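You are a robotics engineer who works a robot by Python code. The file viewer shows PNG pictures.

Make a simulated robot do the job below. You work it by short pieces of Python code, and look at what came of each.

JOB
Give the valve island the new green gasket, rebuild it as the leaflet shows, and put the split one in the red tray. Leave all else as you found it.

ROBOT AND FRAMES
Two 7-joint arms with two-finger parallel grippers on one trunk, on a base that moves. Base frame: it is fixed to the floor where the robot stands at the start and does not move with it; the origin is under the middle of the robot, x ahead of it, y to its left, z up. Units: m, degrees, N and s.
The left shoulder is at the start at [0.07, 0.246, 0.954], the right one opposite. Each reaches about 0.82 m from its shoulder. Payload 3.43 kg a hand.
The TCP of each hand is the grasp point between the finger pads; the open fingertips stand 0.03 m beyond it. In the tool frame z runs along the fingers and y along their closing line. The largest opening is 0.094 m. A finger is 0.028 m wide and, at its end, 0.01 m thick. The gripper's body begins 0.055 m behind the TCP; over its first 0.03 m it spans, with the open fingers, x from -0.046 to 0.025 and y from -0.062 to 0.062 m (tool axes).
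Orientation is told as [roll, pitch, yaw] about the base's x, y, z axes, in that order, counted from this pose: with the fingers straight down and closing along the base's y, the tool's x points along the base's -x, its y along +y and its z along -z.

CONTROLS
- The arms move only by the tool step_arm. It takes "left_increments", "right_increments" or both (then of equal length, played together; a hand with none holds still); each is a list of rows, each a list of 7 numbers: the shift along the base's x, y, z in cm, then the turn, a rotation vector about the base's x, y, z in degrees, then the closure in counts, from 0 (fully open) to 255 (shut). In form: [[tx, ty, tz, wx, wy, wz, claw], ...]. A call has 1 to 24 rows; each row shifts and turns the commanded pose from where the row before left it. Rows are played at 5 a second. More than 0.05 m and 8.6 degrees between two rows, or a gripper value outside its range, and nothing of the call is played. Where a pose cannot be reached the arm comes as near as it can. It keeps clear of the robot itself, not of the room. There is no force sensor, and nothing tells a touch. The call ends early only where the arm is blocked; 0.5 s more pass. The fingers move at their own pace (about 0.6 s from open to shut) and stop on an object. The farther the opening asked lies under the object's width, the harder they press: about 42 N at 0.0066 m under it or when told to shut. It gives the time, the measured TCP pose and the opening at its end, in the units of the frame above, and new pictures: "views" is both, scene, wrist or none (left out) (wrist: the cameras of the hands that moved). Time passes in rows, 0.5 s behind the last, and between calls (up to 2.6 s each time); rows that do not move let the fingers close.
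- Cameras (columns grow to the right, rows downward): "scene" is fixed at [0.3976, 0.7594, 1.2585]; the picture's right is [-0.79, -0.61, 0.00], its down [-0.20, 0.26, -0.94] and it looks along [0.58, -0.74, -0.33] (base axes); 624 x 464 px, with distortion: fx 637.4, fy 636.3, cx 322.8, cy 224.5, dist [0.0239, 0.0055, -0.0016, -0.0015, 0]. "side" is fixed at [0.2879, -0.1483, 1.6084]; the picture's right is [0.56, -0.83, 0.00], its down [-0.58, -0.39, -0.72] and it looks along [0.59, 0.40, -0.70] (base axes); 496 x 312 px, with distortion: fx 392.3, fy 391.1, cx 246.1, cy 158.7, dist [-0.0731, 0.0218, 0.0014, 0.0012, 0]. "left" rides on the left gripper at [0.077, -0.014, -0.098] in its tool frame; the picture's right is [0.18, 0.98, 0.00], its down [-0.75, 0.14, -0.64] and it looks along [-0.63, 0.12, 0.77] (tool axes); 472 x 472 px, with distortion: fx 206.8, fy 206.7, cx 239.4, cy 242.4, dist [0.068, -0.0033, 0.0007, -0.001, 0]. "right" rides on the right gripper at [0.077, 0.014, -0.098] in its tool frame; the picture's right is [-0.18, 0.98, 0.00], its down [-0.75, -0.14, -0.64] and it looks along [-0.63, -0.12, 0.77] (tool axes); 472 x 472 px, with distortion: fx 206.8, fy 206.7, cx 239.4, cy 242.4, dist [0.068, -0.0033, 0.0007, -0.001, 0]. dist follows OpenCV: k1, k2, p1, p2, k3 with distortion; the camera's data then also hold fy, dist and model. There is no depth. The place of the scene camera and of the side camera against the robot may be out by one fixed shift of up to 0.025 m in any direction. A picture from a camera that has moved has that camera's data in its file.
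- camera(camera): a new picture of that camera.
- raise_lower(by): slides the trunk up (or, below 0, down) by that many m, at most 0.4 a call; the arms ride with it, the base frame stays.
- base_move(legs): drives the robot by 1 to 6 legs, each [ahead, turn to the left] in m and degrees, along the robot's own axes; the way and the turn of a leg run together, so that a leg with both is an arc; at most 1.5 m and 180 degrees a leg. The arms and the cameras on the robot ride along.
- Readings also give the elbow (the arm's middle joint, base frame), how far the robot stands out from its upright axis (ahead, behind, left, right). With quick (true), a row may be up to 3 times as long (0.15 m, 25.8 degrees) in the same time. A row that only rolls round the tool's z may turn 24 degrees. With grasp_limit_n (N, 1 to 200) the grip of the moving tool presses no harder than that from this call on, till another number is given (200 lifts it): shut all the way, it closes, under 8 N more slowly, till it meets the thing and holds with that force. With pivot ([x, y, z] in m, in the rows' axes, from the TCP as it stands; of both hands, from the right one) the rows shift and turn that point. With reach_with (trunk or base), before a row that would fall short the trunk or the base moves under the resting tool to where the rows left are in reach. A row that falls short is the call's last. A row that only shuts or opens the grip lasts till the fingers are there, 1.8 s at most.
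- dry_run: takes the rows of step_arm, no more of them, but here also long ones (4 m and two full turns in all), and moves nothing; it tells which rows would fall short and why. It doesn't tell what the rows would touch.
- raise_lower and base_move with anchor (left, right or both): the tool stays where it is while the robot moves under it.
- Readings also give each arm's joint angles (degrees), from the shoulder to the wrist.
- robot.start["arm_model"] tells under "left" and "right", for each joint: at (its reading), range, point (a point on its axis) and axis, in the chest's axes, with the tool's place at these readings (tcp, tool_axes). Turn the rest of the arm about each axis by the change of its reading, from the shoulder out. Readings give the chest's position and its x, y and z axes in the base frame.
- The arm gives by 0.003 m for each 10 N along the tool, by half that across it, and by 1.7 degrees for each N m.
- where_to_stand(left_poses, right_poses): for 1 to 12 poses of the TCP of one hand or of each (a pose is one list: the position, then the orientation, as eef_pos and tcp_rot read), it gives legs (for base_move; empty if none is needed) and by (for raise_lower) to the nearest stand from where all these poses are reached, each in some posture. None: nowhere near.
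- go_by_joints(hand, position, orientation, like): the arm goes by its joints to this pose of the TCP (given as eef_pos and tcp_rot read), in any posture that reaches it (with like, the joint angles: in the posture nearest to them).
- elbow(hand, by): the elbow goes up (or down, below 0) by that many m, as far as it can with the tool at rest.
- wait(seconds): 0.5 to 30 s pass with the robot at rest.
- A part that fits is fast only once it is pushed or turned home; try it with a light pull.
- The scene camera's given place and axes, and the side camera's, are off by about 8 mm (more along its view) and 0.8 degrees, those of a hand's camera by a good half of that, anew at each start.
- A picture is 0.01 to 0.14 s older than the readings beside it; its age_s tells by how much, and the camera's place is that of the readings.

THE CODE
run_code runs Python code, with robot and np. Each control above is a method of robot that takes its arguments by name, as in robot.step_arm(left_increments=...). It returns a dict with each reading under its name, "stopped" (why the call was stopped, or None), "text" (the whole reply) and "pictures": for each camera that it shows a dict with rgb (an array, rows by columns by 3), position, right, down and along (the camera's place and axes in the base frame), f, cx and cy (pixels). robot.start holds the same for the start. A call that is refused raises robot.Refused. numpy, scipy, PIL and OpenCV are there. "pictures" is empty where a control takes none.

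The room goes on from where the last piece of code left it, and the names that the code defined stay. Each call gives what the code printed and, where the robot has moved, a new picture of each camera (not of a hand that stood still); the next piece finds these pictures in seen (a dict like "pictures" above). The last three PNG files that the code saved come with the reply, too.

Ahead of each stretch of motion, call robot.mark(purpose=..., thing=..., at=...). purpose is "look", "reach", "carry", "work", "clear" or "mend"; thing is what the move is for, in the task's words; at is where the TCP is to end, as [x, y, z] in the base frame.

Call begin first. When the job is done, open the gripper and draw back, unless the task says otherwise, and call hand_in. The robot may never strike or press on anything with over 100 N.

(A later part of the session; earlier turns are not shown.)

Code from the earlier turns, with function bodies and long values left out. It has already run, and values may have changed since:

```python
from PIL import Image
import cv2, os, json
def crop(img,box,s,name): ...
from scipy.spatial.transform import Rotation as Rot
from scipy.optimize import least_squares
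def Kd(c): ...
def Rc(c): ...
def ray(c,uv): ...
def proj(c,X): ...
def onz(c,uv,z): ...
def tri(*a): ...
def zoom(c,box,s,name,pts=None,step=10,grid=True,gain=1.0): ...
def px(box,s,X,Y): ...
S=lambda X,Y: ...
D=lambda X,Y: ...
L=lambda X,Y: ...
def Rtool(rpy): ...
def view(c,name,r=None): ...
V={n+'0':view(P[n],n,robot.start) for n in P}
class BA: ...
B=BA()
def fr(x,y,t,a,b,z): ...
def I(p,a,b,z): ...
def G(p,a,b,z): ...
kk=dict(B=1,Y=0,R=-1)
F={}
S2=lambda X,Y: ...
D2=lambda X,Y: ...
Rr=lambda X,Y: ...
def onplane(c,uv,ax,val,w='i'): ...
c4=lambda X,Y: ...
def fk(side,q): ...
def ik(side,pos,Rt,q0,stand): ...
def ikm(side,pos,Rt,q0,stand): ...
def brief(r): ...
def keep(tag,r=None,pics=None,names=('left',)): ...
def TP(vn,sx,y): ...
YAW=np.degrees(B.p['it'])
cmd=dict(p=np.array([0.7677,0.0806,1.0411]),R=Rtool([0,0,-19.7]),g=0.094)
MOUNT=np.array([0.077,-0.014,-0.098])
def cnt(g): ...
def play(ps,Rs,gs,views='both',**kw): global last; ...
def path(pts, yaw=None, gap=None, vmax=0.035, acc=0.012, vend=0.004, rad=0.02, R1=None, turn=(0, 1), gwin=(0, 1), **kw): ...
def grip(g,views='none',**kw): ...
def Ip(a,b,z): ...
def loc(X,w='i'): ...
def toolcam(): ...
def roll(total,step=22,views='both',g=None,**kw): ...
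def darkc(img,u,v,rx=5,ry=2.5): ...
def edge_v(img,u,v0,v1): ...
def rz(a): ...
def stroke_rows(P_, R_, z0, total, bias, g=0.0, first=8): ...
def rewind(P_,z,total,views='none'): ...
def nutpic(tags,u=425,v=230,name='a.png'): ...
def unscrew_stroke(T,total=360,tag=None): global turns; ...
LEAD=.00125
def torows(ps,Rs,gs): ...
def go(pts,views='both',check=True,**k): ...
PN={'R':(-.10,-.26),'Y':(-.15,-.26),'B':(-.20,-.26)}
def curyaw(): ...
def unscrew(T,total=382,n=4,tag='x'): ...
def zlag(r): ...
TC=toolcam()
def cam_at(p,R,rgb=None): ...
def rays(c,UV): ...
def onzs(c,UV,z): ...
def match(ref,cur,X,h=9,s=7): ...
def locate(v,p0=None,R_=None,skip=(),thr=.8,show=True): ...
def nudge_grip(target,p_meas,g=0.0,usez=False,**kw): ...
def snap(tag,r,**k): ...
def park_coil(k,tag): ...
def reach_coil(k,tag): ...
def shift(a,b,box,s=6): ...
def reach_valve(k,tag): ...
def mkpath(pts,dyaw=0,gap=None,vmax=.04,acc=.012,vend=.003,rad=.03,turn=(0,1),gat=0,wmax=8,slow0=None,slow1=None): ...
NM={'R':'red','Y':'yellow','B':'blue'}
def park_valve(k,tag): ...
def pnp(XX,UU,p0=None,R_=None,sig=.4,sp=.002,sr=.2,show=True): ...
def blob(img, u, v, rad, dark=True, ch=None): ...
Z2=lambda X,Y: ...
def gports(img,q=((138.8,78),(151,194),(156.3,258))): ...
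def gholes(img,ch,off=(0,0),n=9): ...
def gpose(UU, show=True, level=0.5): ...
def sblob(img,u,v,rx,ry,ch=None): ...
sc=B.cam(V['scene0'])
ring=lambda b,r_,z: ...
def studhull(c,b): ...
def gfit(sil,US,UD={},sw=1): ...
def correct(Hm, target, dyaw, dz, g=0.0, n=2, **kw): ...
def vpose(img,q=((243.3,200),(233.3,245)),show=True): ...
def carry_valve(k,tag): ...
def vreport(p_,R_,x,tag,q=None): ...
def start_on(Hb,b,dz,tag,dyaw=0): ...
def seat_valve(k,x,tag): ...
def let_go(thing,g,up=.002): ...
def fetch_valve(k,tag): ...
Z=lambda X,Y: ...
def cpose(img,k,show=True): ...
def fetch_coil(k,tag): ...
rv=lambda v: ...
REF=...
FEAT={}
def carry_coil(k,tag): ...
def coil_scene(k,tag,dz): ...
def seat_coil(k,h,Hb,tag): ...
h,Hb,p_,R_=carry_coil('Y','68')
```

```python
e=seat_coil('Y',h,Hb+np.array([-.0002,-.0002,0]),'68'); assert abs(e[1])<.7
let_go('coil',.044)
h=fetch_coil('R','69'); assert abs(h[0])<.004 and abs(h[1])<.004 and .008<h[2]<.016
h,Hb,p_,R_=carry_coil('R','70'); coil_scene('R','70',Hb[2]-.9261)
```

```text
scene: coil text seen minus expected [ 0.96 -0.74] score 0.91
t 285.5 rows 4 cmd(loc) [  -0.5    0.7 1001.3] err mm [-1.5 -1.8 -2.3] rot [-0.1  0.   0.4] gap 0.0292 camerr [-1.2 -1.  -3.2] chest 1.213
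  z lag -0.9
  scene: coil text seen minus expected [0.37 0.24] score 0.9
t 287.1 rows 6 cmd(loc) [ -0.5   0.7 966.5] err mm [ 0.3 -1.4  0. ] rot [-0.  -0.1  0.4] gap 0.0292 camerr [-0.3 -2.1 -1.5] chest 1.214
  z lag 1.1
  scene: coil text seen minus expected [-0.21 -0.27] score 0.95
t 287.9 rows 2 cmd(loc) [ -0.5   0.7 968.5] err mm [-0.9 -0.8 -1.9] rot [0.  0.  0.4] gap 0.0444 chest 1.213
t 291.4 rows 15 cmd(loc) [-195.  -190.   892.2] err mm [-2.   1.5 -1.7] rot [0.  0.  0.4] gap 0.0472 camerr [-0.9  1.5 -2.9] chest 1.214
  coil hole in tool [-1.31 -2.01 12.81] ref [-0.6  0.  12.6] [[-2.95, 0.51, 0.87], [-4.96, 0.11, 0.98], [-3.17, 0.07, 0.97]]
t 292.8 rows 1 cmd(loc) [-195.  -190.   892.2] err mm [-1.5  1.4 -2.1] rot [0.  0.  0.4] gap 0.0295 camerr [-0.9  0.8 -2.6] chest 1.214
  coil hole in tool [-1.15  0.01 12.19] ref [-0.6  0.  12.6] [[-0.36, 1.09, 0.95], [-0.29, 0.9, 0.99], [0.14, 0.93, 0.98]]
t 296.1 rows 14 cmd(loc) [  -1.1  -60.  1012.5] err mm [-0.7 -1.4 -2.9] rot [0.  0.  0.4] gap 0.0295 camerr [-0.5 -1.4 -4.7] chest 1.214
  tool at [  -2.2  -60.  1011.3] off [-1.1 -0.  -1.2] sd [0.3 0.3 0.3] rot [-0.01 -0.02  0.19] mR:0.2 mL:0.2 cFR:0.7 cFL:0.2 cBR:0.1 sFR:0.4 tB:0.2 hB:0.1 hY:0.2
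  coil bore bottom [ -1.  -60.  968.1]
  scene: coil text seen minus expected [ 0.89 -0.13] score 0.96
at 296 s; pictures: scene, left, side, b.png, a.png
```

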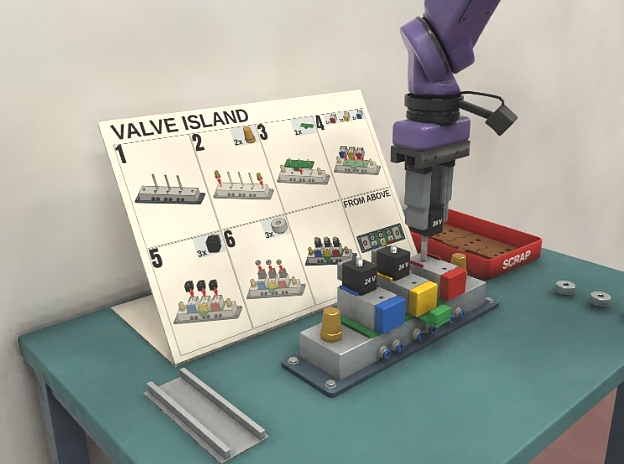

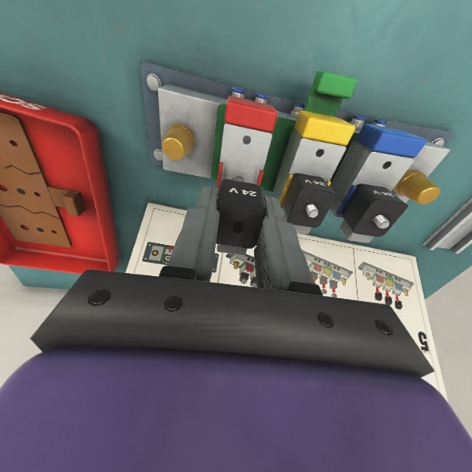

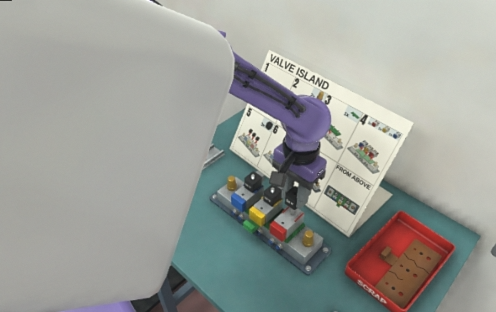

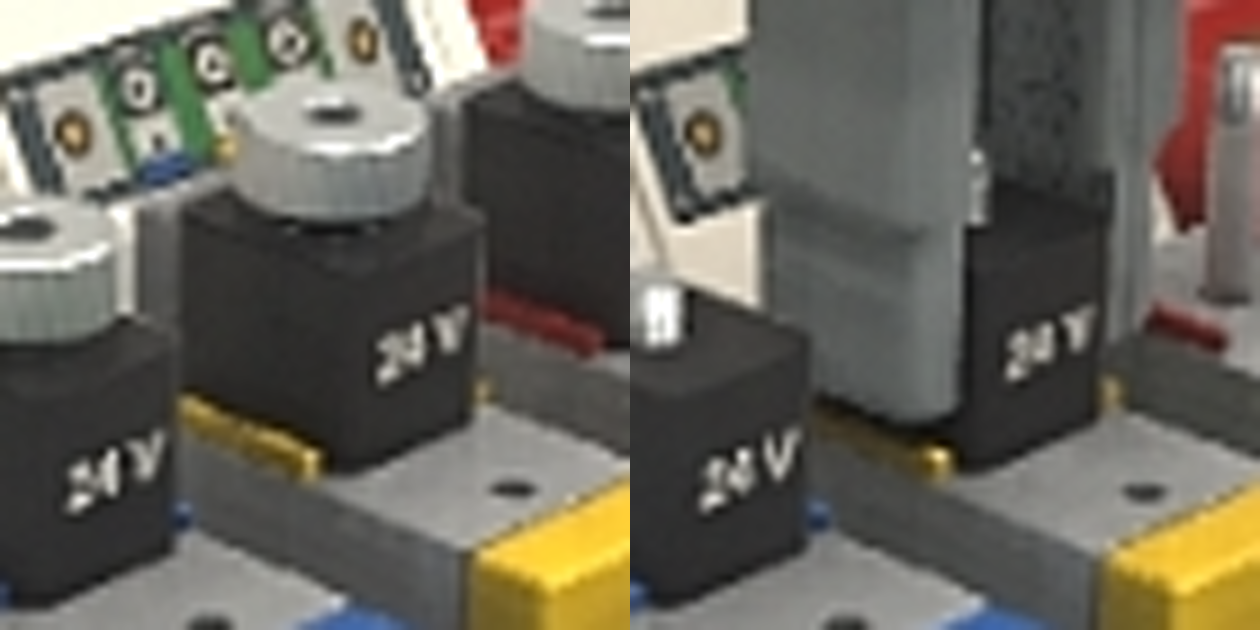

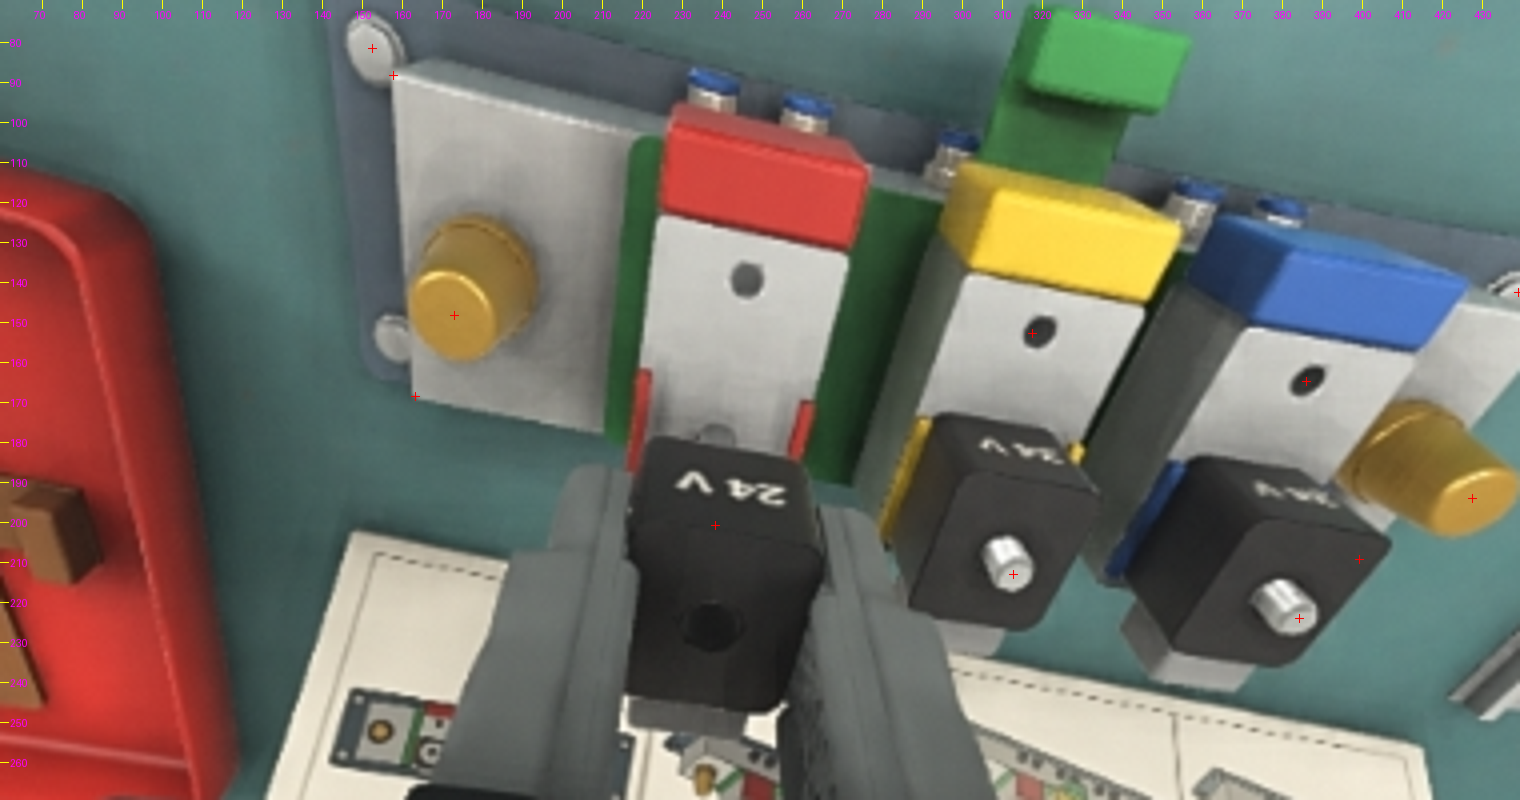

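```python
e=seat_coil('R',h,Hb+np.array([-.0001,-.0002,0]),'70'); assert abs(e[1])<.7
let_go('coil',.044)
def npose(img,z,show=True):
    u=blob(img,238,216,9); u=blob(img,*u,9); X=onz(TC,u,z)
    if show: print('  nut hole px',u.round(2),'in tool',(X*1000).round(2))
    return X
def fetch_nut(k,tag,dyaw=0):
    T=Ip(*PN[k],.8868); p=cmd['p'].copy(); p[2]=1.04; Th=T.copy(); Th[2]=.99
    robot.mark(purpose='reach',thing='nut',at=T.tolist())
    r=go([p,Th,T],dyaw=dyaw,turn=(.08,.82),wmax=18 if abs(dyaw)>30 else 8,rad=[(.025,.04),(.05,.05)],gap=.042,gat=.1,slow0=(.015,.014)); keep(tag,pics=r['pictures'],names=('left','scene'))
    z=(r['left_eef_pos'][2]+.0013+(r['pictures']['left']['position']-cmd['R']@MOUNT)[2]+.0027)/2; print('  hand z',round(z,4))
    return npose(V['left'+tag]['rgb'],z-.863)
for t in('3','13','16','20'): npose(V['left'+t]['rgb'],.0235)
n=fetch_nut('R','71')
zoom(V['left71'],(180,160,300,260),7,'a.png')
```

```text
scene: coil text seen minus expected [ 0.89 -0.13] score 0.96
t 297.2 rows 4 cmd(loc) [  -0.   -59.8 1002.5] err mm [-0.8  0.4 -1.8] rot [0.  0.  0.4] gap 0.0295 camerr [-0.4 -0.5 -2.7] chest 1.214
  z lag -0.4
  scene: coil text seen minus expected [-0.01 -0.78] score 0.91
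t 298.8 rows 6 cmd(loc) [ -0.  -59.8 967.7] err mm [-0.2  1.  -0.3] rot [ 0.3 -0.2  0.4] gap 0.0295 camerr [-0.6 -1.2 -0.9] chest 1.214
  z lag 1.2
  scene: coil text seen minus expected [ 0.11 -0.13] score 0.97
t 299.6 rows 2 cmd(loc) [ -0.  -59.8 969.7] err mm [-0.6  0.4 -2. ] rot [-0.1  0.   0.3] gap 0.0442 chest 1.214
  nut hole px [237.76 215.84] in tool [-1.07 -0.41 23.5 ]
  nut hole px [237.63 215.81] in tool [-1.07 -0.5  23.5 ]
  nut hole px [237.69 215.21] in tool [-0.59 -0.55 23.5 ]
  nut hole px [237.71 215.93] in tool [-1.15 -0.43 23.5 ]
t 302.8 rows 14 cmd(loc) [-100.  -260.   886.8] err mm [-1.7  0.1 -0.7] rot [-0.  -0.1  0.3] gap 0.0423 camerr [-1.3  0.7 -3. ] chest 1.214
  hand z 0.8869
  nut hole px [238.7  217.58] in tool [-2.6   0.51 23.95]
at 303 s; pictures: scene, left, side, b.png, a.png
```

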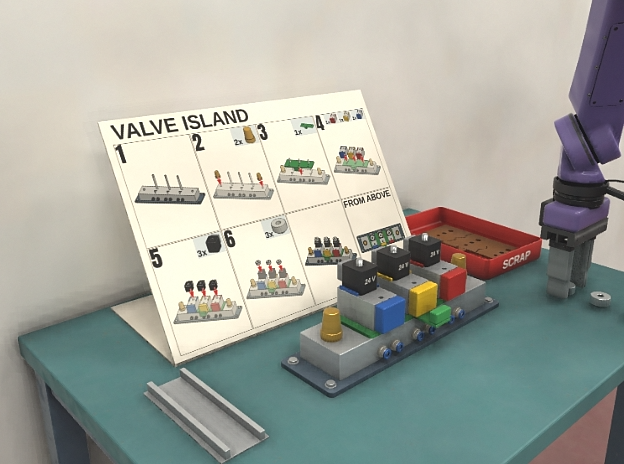

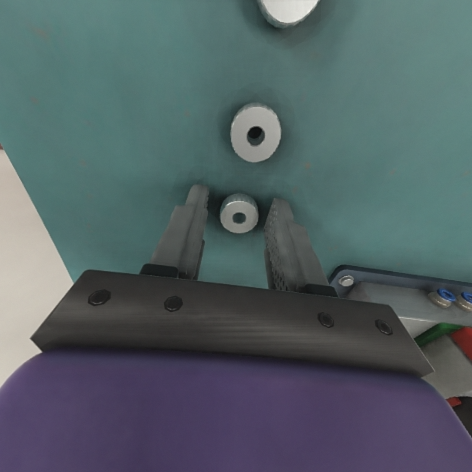

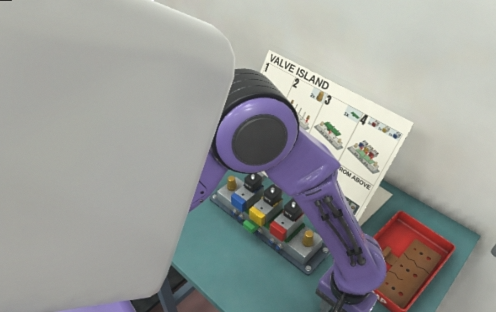

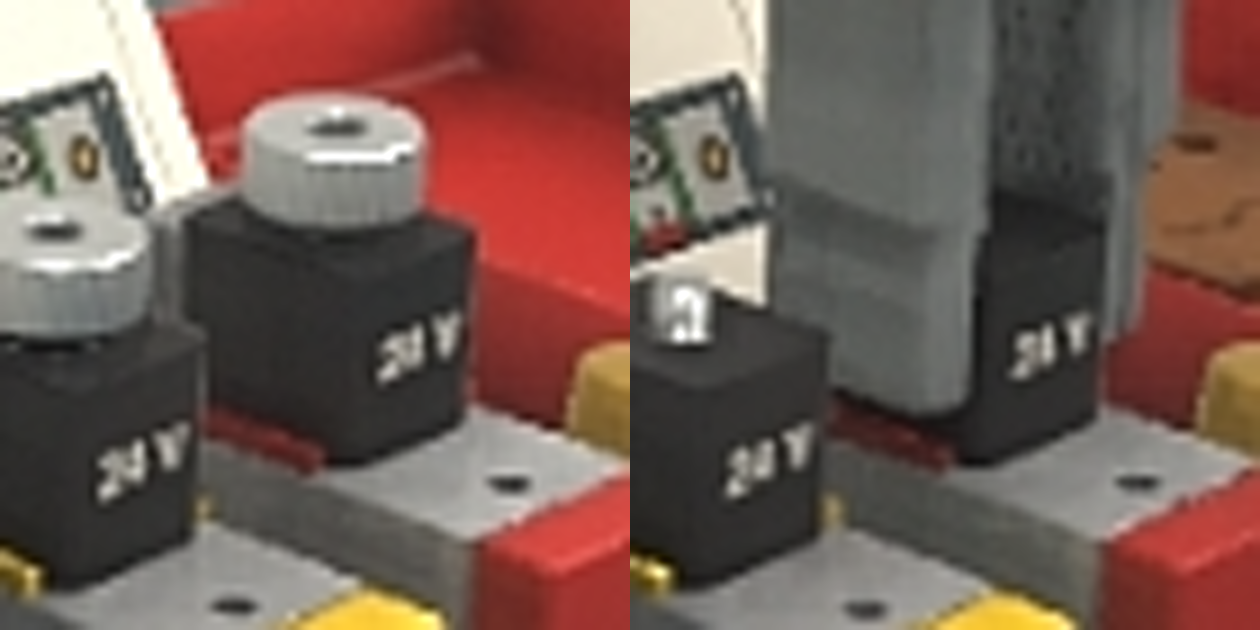

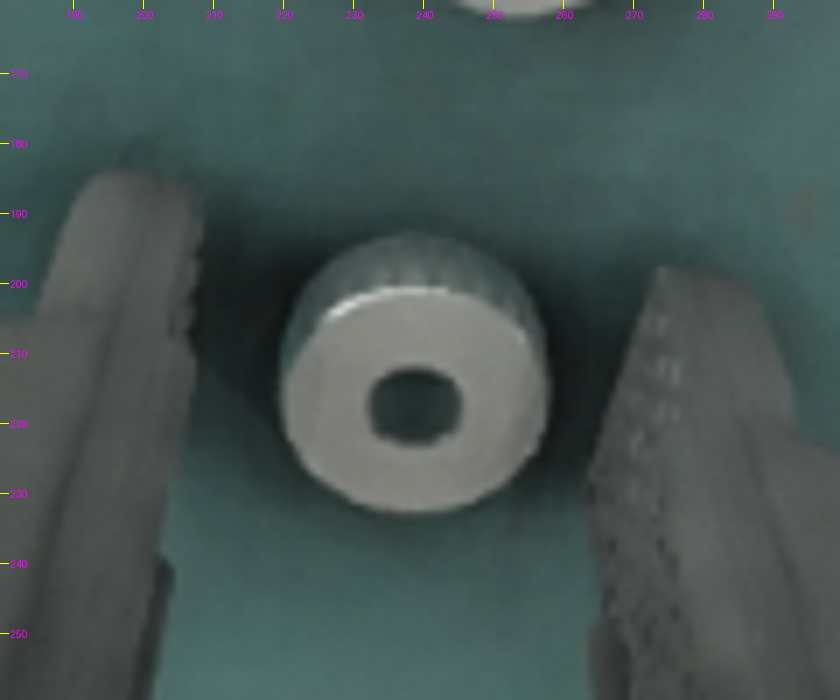

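```python
NB=np.array([.0008,.0004,0])
def grip_nut(n):
    n=n+np.array([-.0003,0,.0007])
    d=cmd['R']@(np.array([n[0],n[1],n[2]-.0233])+NB)
    r=play([cmd['p']+d]*2,[cmd['R']]*2,[cmd['g'],0],views='wrist',grasp_limit_n=30) if np.linalg.norm(d)>.0007 else grip(0.0,views='wrist',grasp_limit_n=30)
    assert .023<r['left_finger_gap']<.027
    return npose(r['pictures']['left']['rgb'],.0233)+NB
def carry_nut(k,n,tag,yw=140.7):
    Rt=Rtool([0,0,yw]); T=Ip(0,kk[k]*.06,0)-Rt@n; T[2]=.9648+.014+n[2]+.0045
    robot.mark(purpose='carry',thing='nut of the '+NM[k]+' valve',at=[*T[:2],1.0])
    p=cmd['p'].copy(); p[2]=1.02; Th=T.copy(); Th[2]=1.04
    r=go([p,Th,T],dyaw=(yw-curyaw())%360,turn=(.1,.88),wmax=16,rad=[(.08,.07),(.05,.02)],vmax=.038); brief(r)
    keep(tag,pics=r['pictures'],names=('left','scene'))
n=grip_nut(n)
carry_nut('R',n,'72')
cc=cam_at(cmd['p'],cmd['R'])
PT=[Ip(0,b,.9648) for b in(-.06,0,.06)]+[F[k](B.p) for k in('mL','mR','cFL','cBL','cBR','cFR','sFR','sBR','sBL')]
zoom(V['left72'],(50,80,350,280),5,'a.png',pts=proj(cc,PT)); nutpic(['12','72'],name='b.png')
```

```text
t 304.3 rows 2 cmd(loc) [ -97.9 -259.1  885.4] err mm [-1.8 -1.  -3. ] rot [-0.  -0.1  0.3] gap 0.0249 camerr [-1.7  1.1 -3.6] chest 1.214
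  nut hole px [237.81 217.1 ] in tool [-1.92 -0.22 23.3 ]
t 307.7 rows 15 cmd(loc) [   1.1  -60.4 1006.6] err mm [-1.8  0.8 -1.1] rot [-0.2  0.1  0.5] gap 0.0249 camerr [-0.7  1.9 -1.5] chest 1.214
t 307.7 stopped None L [0.7799, 0.0766, 1.0055] [0.2, 0.0, 141.2] gap 0.0249 q [139.4, -8.8, -15.2, 99.0, 37.5, -52.5, 151.2] chest [0.1911, -0.0331, 1.2138]
at 308 s; pictures: scene, left, side, a.png, b.png
```

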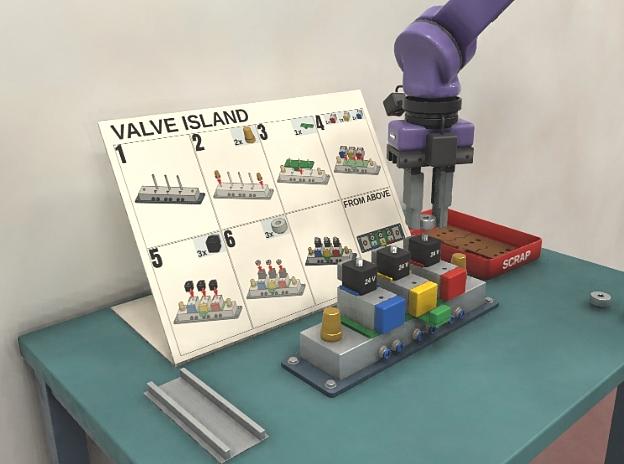

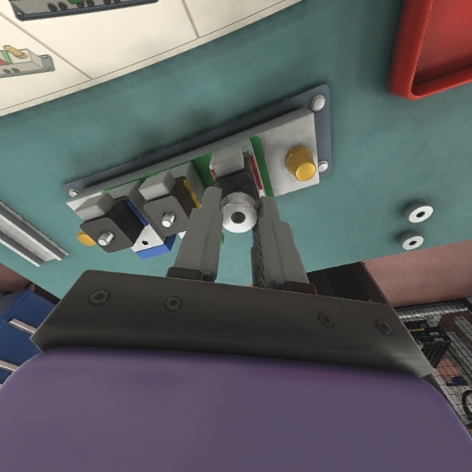

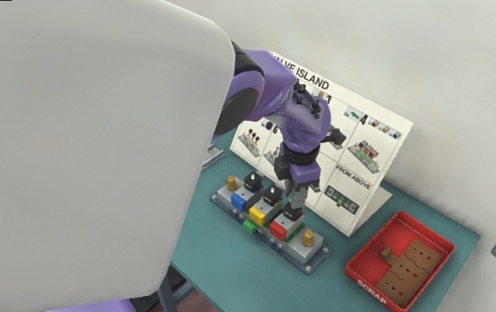

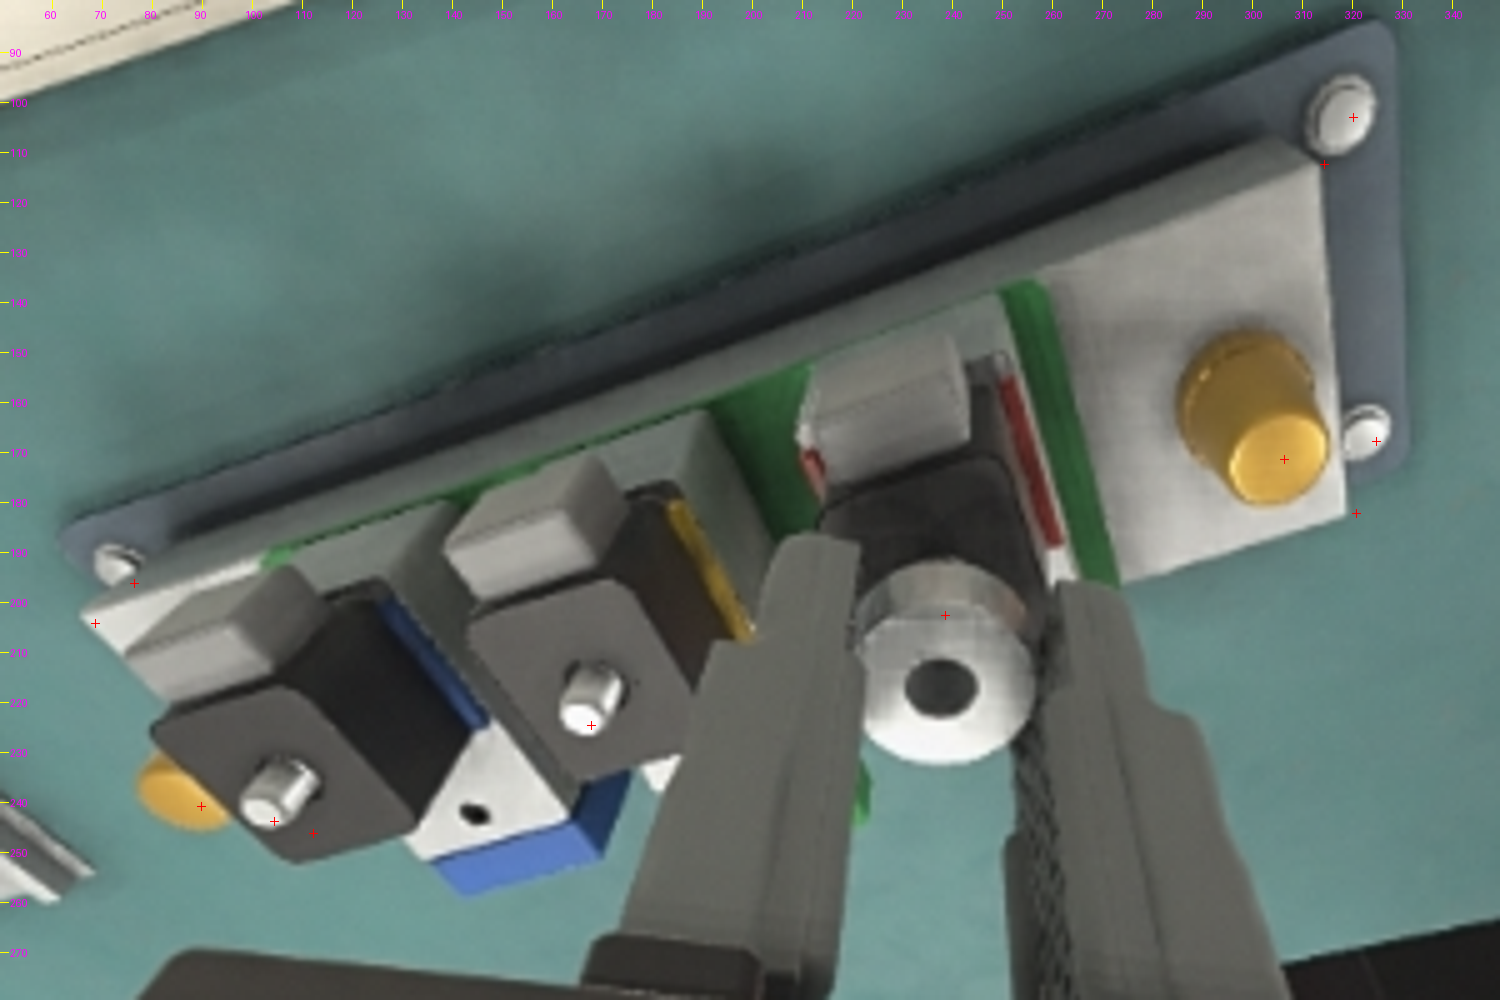

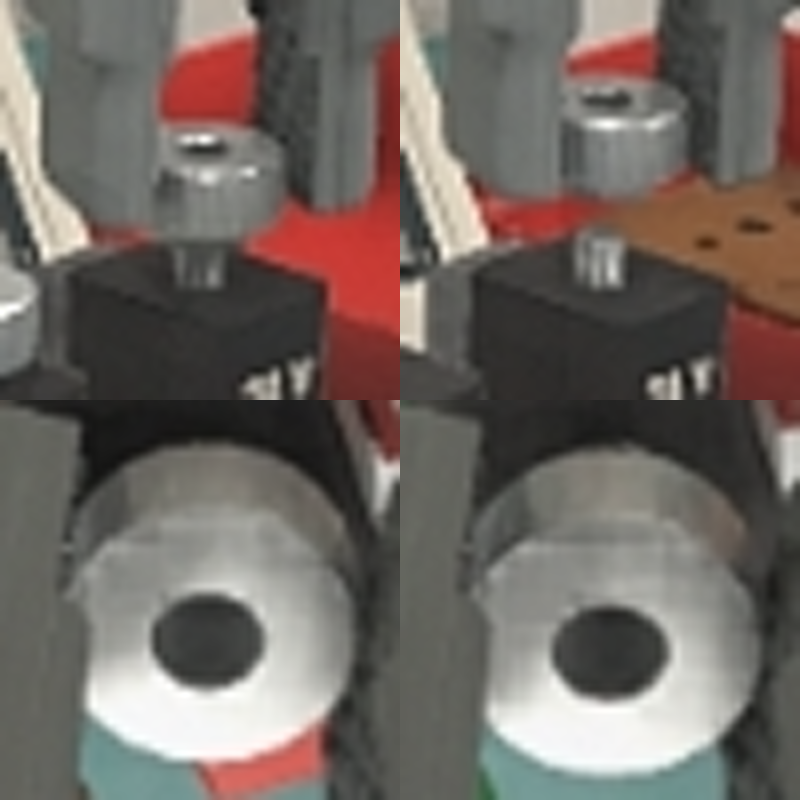

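```python
Z=lambda X,Y:px((50,80),5,X,Y)
XX=[Ip(0,0,.9648),Ip(0,.06,.9648)]+[F[k](B.p) for k in('mR','cBR','cFR','sBR','sFR','cBL','sBL')]
UU=[Z(581,719),Z(260,810),Z(1277,460),Z(1317,166),Z(1347,514),Z(1347,114),Z(1368,432),Z(80,612),Z(115,565)]
p_,R_=pnp(XX,UU,sig=[.4,.4,.5,.8,.8,1,1,1,1.5])
def nut_fix(tag,p_,R_,k):
    img=V['left'+tag]['rgb']; u=blob(img,238,216,9); u=blob(img,*u,9)-(proj(TC,[-.0008,-.0004,.0235])[0]-proj(TC,[0,0,.0235])[0])
    cc=cam_at(p_,R_); X0=onz(cc,u,p_[2]-.0233); us=proj(sc,X0)[0]+[.22,.38]
    m=sblob(V['scene'+tag]['rgb'],*us,5,2.6); m=sblob(V['scene'+tag]['rgb'],*m,5,2.6)
    def f(X): return np.r_[(proj(cc,X)[0]-u)/.5,(proj(sc,X)[0]+[.22,.38]-m)/np.array([.45,.35]),(X[2]-X0[2])/.001]
    r=least_squares(f,X0,x_scale=.001); print('  nut top: hand only',(loc(X0)*1000).round(1),'scene seen minus expected',(m-us).round(2),'both',(loc(r.x)*1000).round(1)); return r.x
N=nut_fix('72',p_,R_,'R')
BACK={'R':cam_at(p_,R_,V['left72']['rgb'])}
```

```text
at [   0.1  -61.5 1007.1] off [-1.  -1.1  0.5] sd [0.3 0.4 0.4] rot [0.02 0.09 0.55] res [[-0.2, -0.2], [0.1, 0.4], [-0.1, -0.4], [0.3, -0.5], [0.1, -0.2], [0.1, 0.5], [0.0, 2.0], [0.3, 0.0], [1.4, 1.5]]
  nut top: hand only [ -0.8 -61.  983.8] scene seen minus expected [-0.96 -2.18] both [  0.7 -61.4 985.9]
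at 308 s; pictures: none, as the robot has not moved
```

```python
robot.mark(purpose='work',thing='nut of the red valve',at=Ip(0,-.06,.993).tolist())
r=start_on(Ip(.0005,-.0614,.986),-.06,-.012,'73')
nutpic(['11','72','73'],name='b.png')
```

```text
t 308.8 rows 4 cmd(loc) [  0.6 -59.  994.6] err mm [-1.8 -0.3  1.2] rot [-0.2  0.   0.5] gap 0.0249 camerr [-0.1  2.8  0.5] chest 1.214
  z lag 2.7
at 309 s; pictures: scene, left, side, b.png
```

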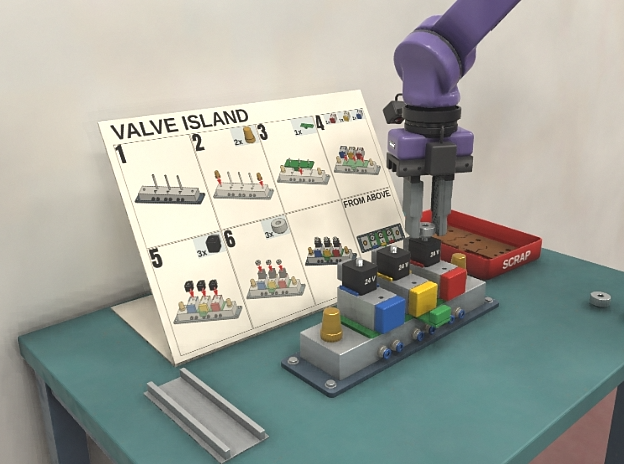

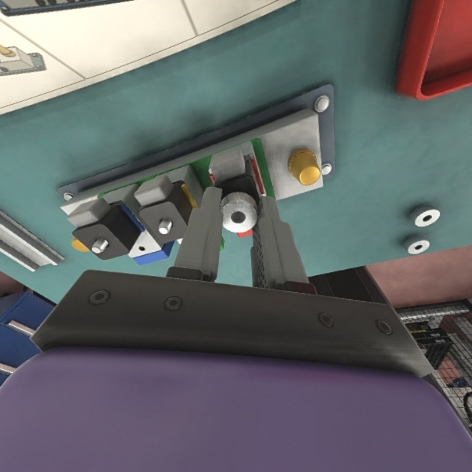

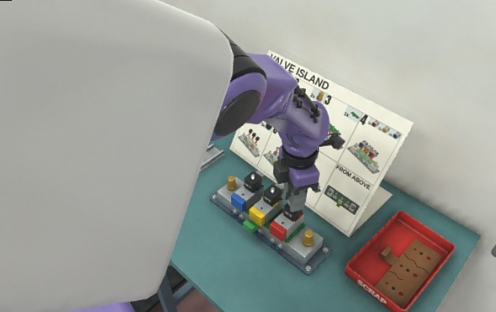

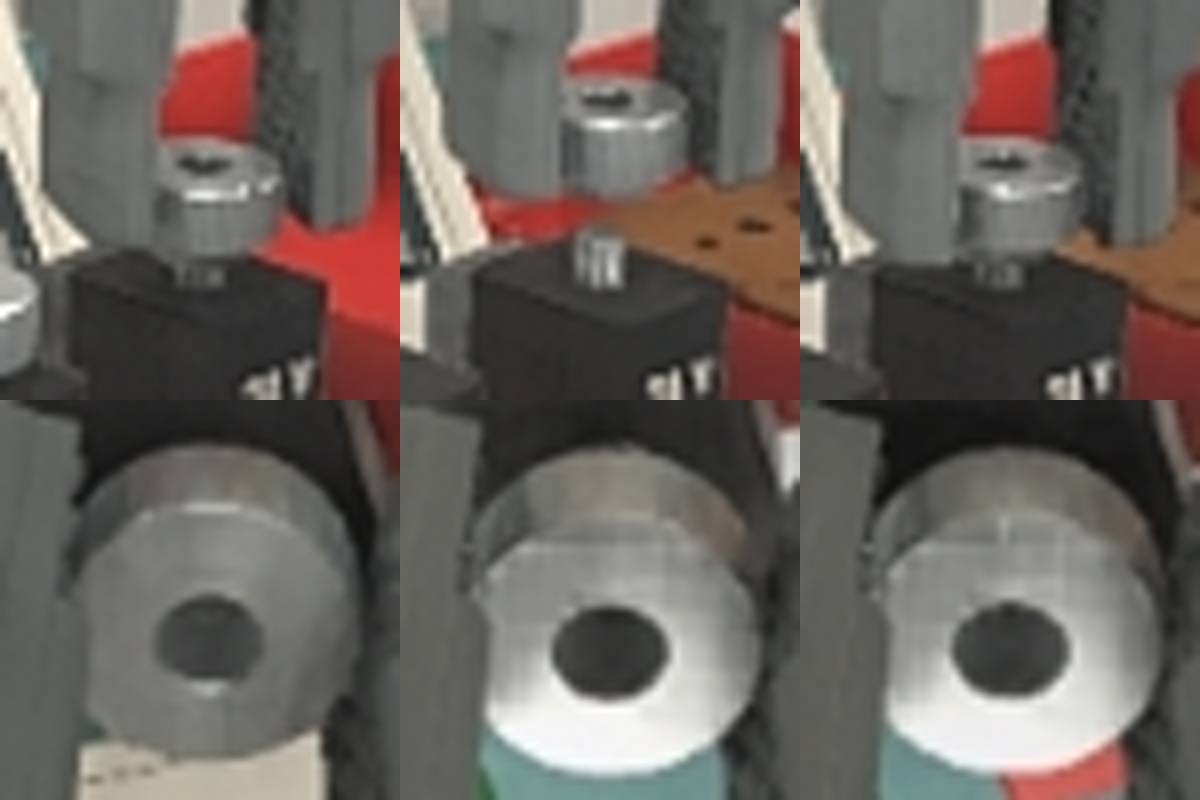

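```python
TS=Ip(0,-.0594,0)
r=play(*stroke_rows(TS,cmd['R'],.994,-360,0)); brief(r); keep('74',pics=r['pictures'],names=('left','scene'))
nutpic(['73','74','10'],name='b.png')
```

```text
t 312.6 rows 16 cmd(loc) [ -0.  -59.4 994. ] err mm [-2.1 -0.4  1.8] rot [ 0.  -0.4  0.6] gap 0.0248 camerr [-0.3  2.6 -0.4] chest 1.214
t 312.6 stopped None L [0.7787, 0.0766, 0.9958] [-0.3, 0.3, 141.3] gap 0.0248 q [120.3, 53.1, 46.5, 99.1, -51.0, -82.6, -138.8] chest [0.1909, -0.0314, 1.2135]
at 313 s; pictures: scene, side, b.png
```

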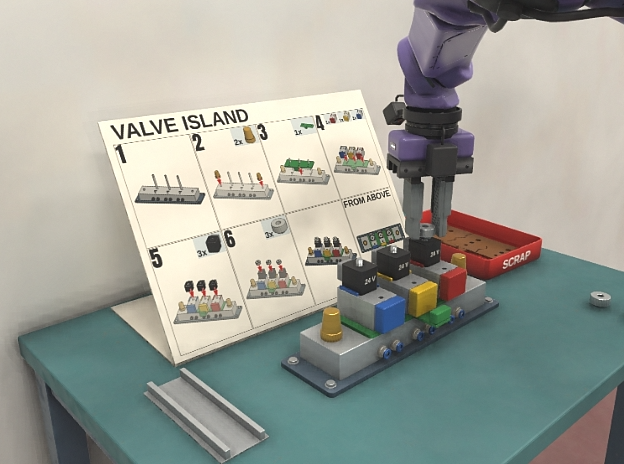

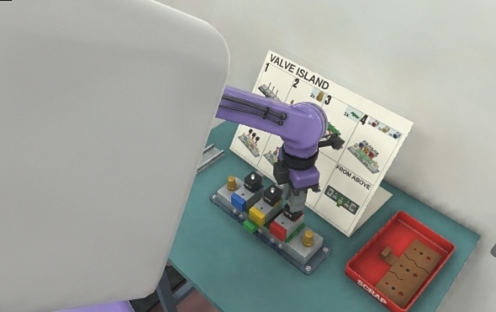

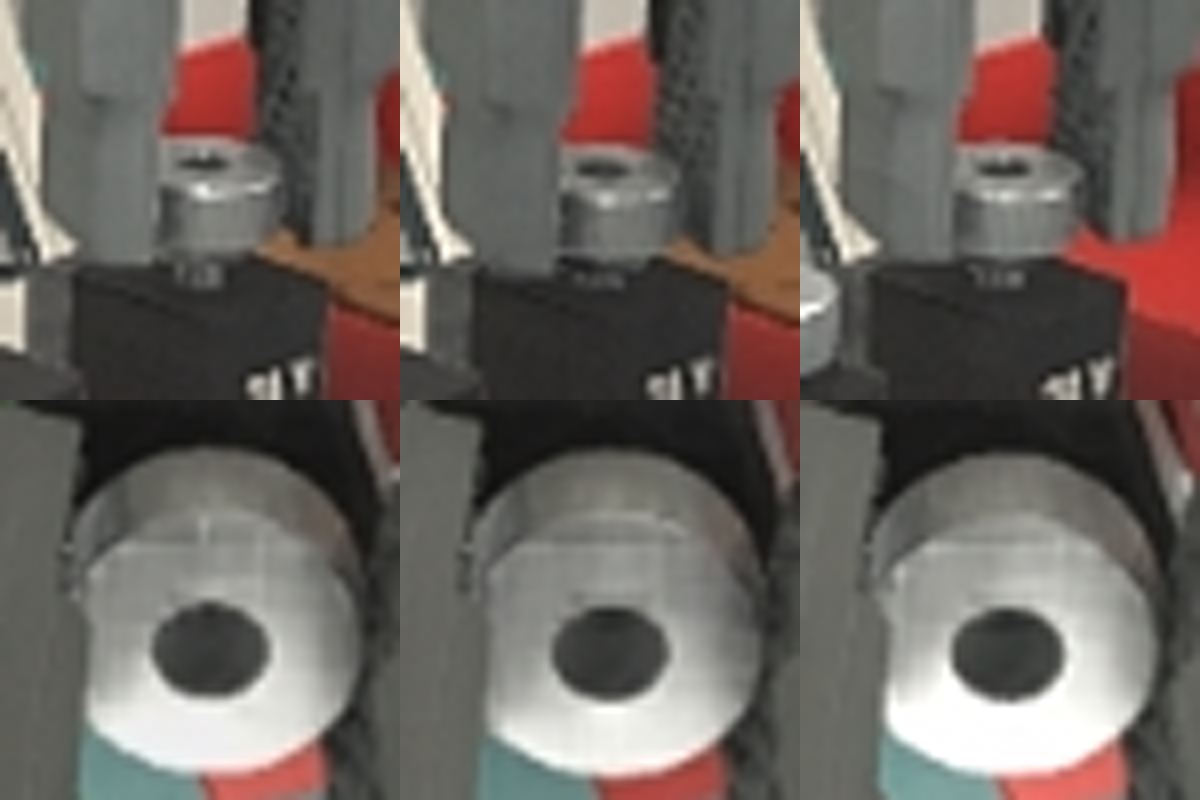

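```python
def screw_stroke(TS,left,total,back,tag=None):
    z=.9938+left*LEAD
    rewind(TS,z,back); r=grip(0.0); assert .023<r['left_finger_gap']<.027
    r=play(*stroke_rows(TS,cmd['R'],z,-total,-.0014),views='both' if tag else 'none')
    if tag: keep(tag,pics=r['pictures'],names=('left','scene'))
    return r
r=screw_stroke(TS,3.0,376,376)
r=screw_stroke(TS,1.96,376,376,'75'); brief(r)
nutpic(['74','75','82'],name='b.png')
```

```text
t 316.9 rows 19 cmd(loc) [ -0.  -59.4 997.6] err mm [-1.5 -0.5 -2. ] rot [-0.2  0.2  0.4] gap 0.0338 chest 1.212
t 318.1 rows 1 cmd(loc) [ -0.  -59.4 997.6] err mm [-1.4 -0.4 -2. ] rot [-0.2  0.2  0.3] gap 0.0244 chest 1.212
t 322.1 rows 17 cmd(loc) [ -0.  -59.4 996.2] err mm [-1.  -0.1 -1.8] rot [-0.2 -0.1  0.2] gap 0.0243 chest 1.214
t 326.3 rows 19 cmd(loc) [ -0.  -59.4 996.2] err mm [-1.2 -0.6 -1.4] rot [0.1 0.2 0.5] gap 0.0336 chest 1.212
t 327.6 rows 1 cmd(loc) [ -0.  -59.4 996.2] err mm [-0.8 -0.3 -1.6] rot [0.1 0.2 0.5] gap 0.0251 chest 1.212
t 331.6 rows 17 cmd(loc) [ -0.  -59.4 994.8] err mm [-1.1  0.5 -2.7] rot [ 0.  -0.1  0.2] gap 0.0251 camerr [-0.8  0.8 -2.1] chest 1.215
t 331.6 stopped None L [0.7797, 0.0775, 0.9922] [-0.1, 0.1, 140.9] gap 0.0251 q [119.9, 53.2, 46.9, 99.1, -51.1, -82.6, -139.2] chest [0.1927, -0.0322, 1.2147]
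at 332 s; pictures: scene, side, b.png
```

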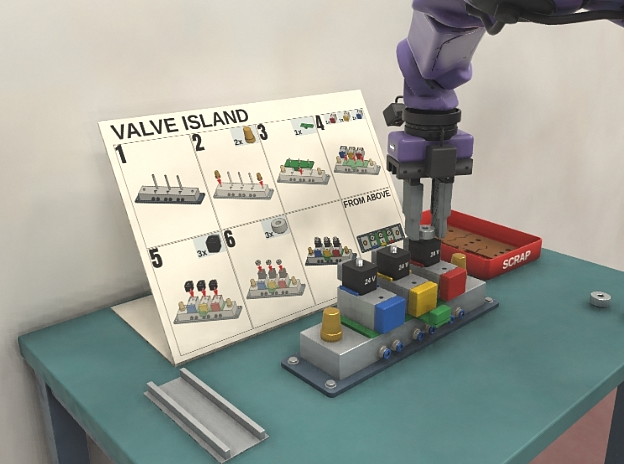

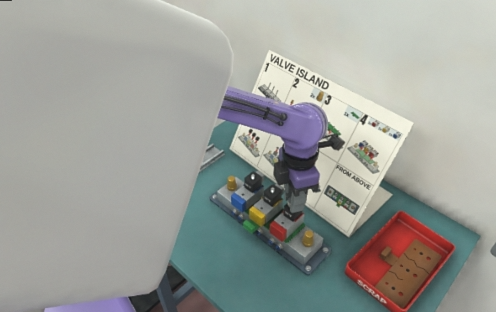

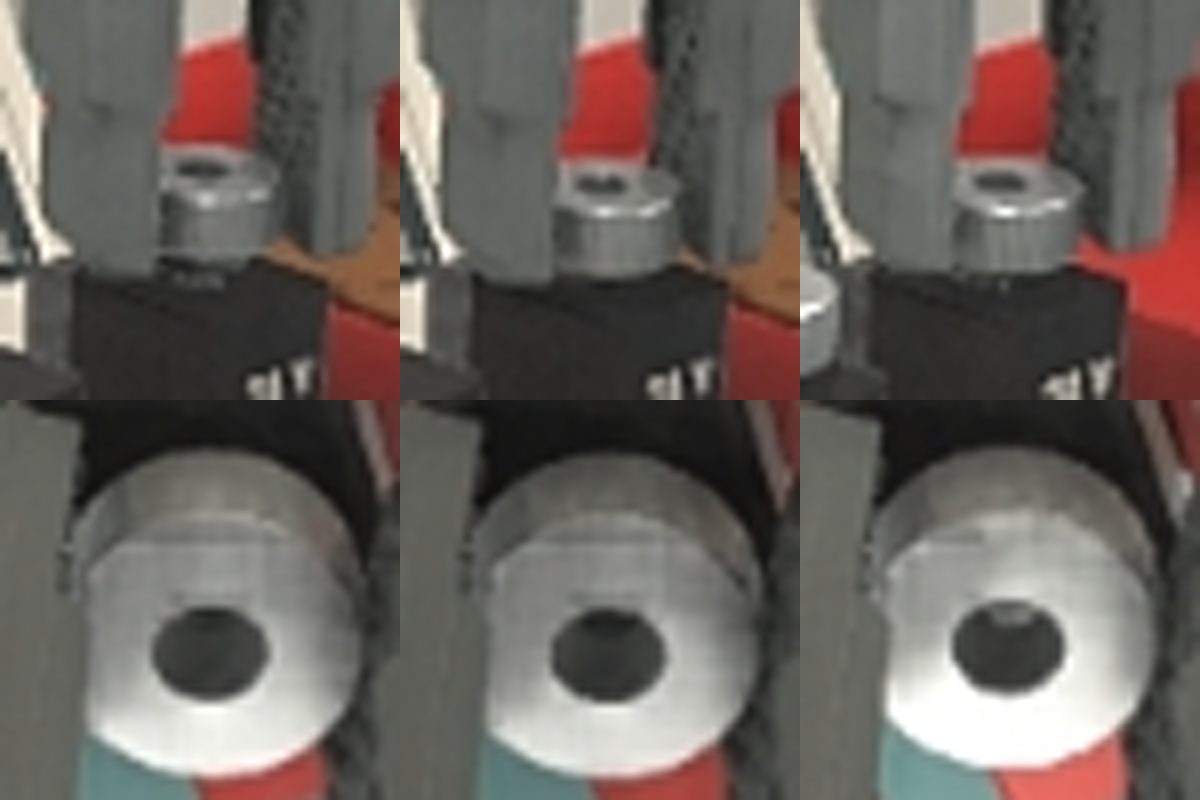

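```python
def yawlag(r): return Rot.from_matrix(Rtool(r['left_tcp_rot'])@cmd['R'].T).as_rotvec(degrees=True)[2]
z=.9938+.9*LEAD
rewind(TS,z,380); r=grip(0.0)
r=play(*stroke_rows(TS,cmd['R'],z,-290,-.0014),views='none'); done=290
while done<379 and yawlag(r)<1.0:
    r=roll(-30,step=15,views='wrist'); done+=30; keep('76_%d'%done,pics=r['pictures']); print(done,yawlag(r))
brief(r)
```

```text
t 336.2 rows 20 cmd(loc) [ -0.  -59.4 994.9] err mm [-1.5  0.5 -3.2] rot [-0.1  0.   0.7] gap 0.0342 chest 1.212
t 337.0 rows 1 cmd(loc) [ -0.  -59.4 994.9] err mm [-0.4  0.3 -2.9] rot [-0.1  0.   0.3] gap 0.0248 chest 1.212
t 340.2 rows 13 cmd(loc) [ -0.  -59.4 993.5] err mm [-1.3 -0.7 -2.5] rot [ 0.1 -0.1  0.5] gap 0.0243 chest 1.213
t 341.2 rows 2 cmd(loc) [ -0.  -59.4 993.5] err mm [-1.4 -0.5 -2.6] rot [ 0.1 -0.1  0.2] gap 0.0243 camerr [-1.8  1.6 -3.3] chest 1.213
320 0.20008716492346001
t 342.1 rows 2 cmd(loc) [ -0.  -59.4 993.5] err mm [-1.2 -0.4 -2.6] rot [ 0.1 -0.1  0.8] gap 0.0243 camerr [-1.3  1.8 -3. ] chest 1.214
350 0.8000868603035459
t 343.1 rows 2 cmd(loc) [ -0.  -59.4 993.5] err mm [-0.5  0.9 -1.8] rot [ 0.1 -0.2  0.6] gap 0.0250 camerr [-0.6  2.  -2.8] chest 1.214
380 0.6001737713792896
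t 343.1 stopped None L [0.7803, 0.0779, 0.9917] [-0.2, 0.1, 141.3] gap 0.025 q [119.1, 53.7, 47.5, 99.1, -51.7, -82.8, -138.7] chest [0.1911, -0.0328, 1.2144]
at 343 s; pictures: scene, side
```

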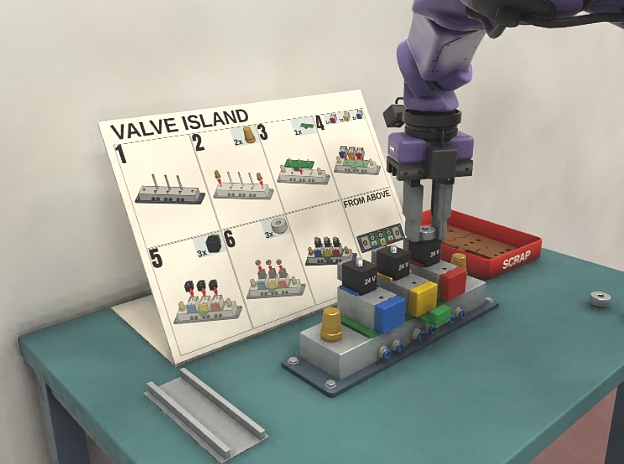

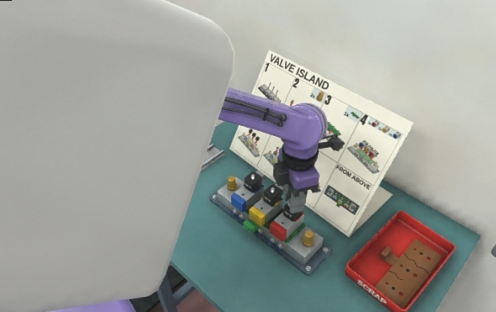

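```python
keep('76',names=('left','scene'))
for k in('scene0','scene6','scene75','scene76'): print(k,np.round([edge_v(V[k]['rgb'],u,236,243) for u in range(424,433)],2))
Image.fromarray(np.hstack([cv2.resize(V['left76_%d'%d]['rgb'][186:238,212:264],None,fx=9,fy=9,interpolation=cv2.INTER_CUBIC) for d in(320,350,380)])).save('a.png')
a=np.hstack([cv2.resize(V[k]['rgb'][218:250,408:442],None,fx=14,fy=14,interpolation=cv2.INTER_CUBIC) for k in('scene1','scene6','scene76')]); Image.fromarray(a).save('b.png')
```

```text
scene0 [239.59 239.58 239.46 239.5  239.31 239.33 238.82 239.02 238.88]
scene6 [239.42 239.35 239.3  239.29 239.2  239.1  238.91 238.65 238.61]
scene75 [239.03 238.97 238.99 239.21 239.04 238.93 238.73 238.48 238.05]
scene76 [239.78 239.65 239.71 239.76 239.62 239.53 239.27 239.11 238.84]
at 343 s; pictures: a.png, b.png
```

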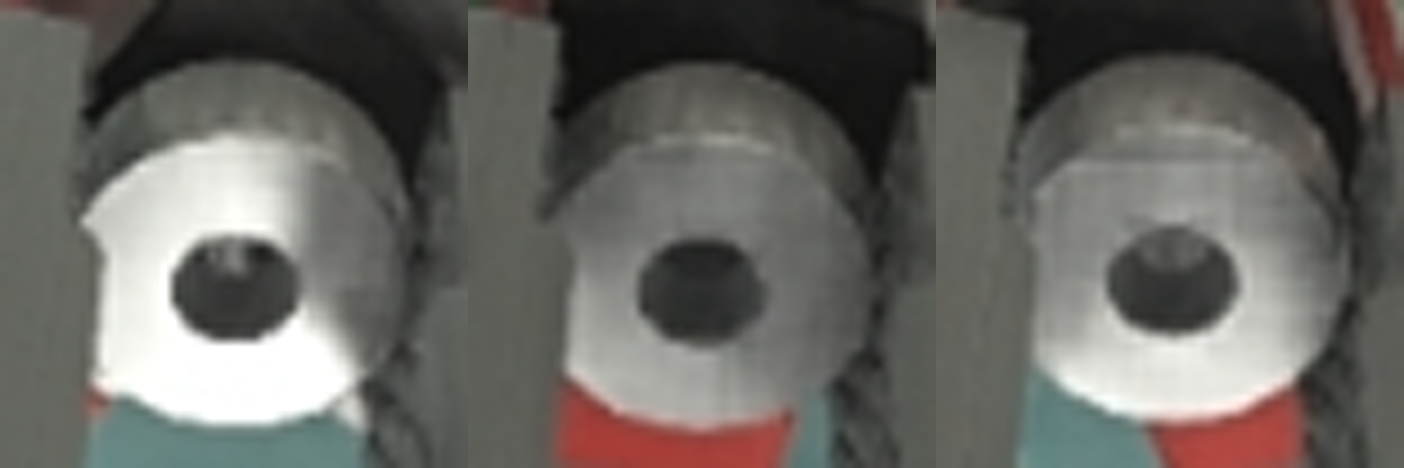

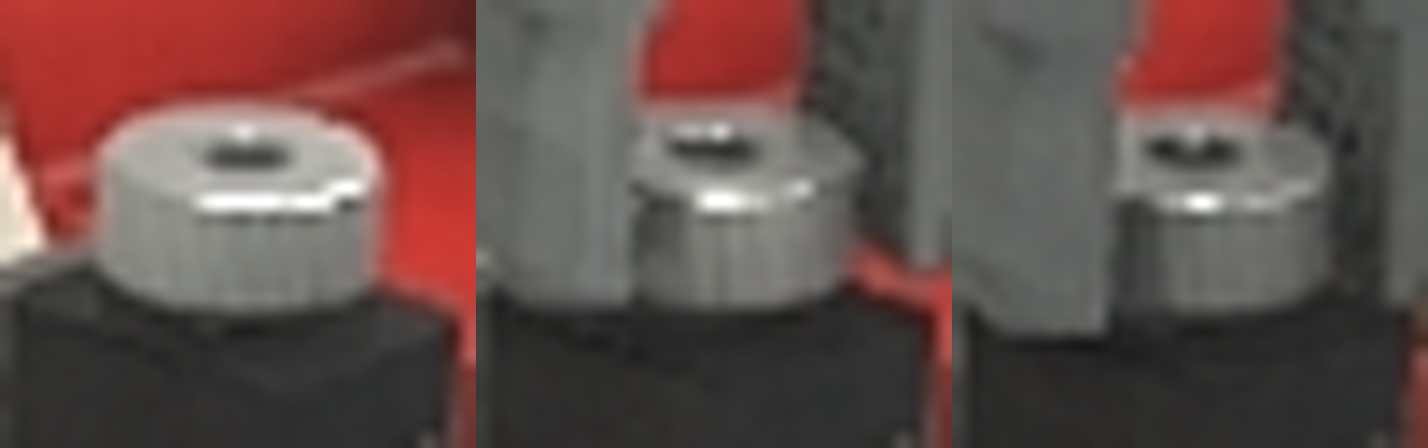

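```python
FEAT1=FEAT; FEAT={}
for k in('mR','cBR','cFR','sBR','sFR','cBL','sBL'): FEAT[k]=[F[k](B.p),[BACK['R']],11 if k[0]=='m' else 7]
FEAT['tY']=[Ip(0,0,.9648),[BACK['R']],6]; FEAT['tB']=[Ip(0,.06,.9648),[BACK['R']],6]
for t,zz in(('73',.997),('74',.996),('75',.995),('76',.9935)): locate(V['left'+t],Ip(0,-.06,zz),cmd['R'])
```

```text
tool at [ -0.4 -60.7 996.9] off [-0.4 -0.7 -0.1] sd [0.2 0.3 0.2] rot [-0.02  0.    0.5 ] mR:0.1 cBR:0.2 cFR:0.1 sBR:0.1 sFR:0.1 cBL:0.1 sBL:0.1 tY:0.0 tB:0.1
  tool at [ -0.4 -60.8 995.4] off [-0.4 -0.8 -0.6] sd [0.3 0.3 0.2] rot [ 0.14 -0.25  1.21] mR:0.1 cBR:0.3 cFR:0.3 sBR:0.0 sFR:0.3 cBL:0.2 sBL:0.2 tY:0.1 tB:0.2
  tool at [  0.2 -61.1 993.6] off [ 0.2 -1.1 -1.4] sd [0.3 0.3 0.2] rot [ 0.05 -0.16  0.71] mR:0.1 cBR:0.3 cFR:0.3 sBR:0.0 sFR:0.2 cBL:0.1 sBL:0.1 tY:0.1 tB:0.1
  tool at [ -0.4 -60.8 992. ] off [-0.4 -0.8 -1.5] sd [0.3 0.3 0.2] rot [ 0.06 -0.15  0.68] mR:0.0 cBR:0.2 cFR:0.3 sBR:0.0 sFR:0.3 cBL:0.1 sBL:0.2 tY:0.1 tB:0.2
at 343 s; pictures: none, as the robot has not moved
```

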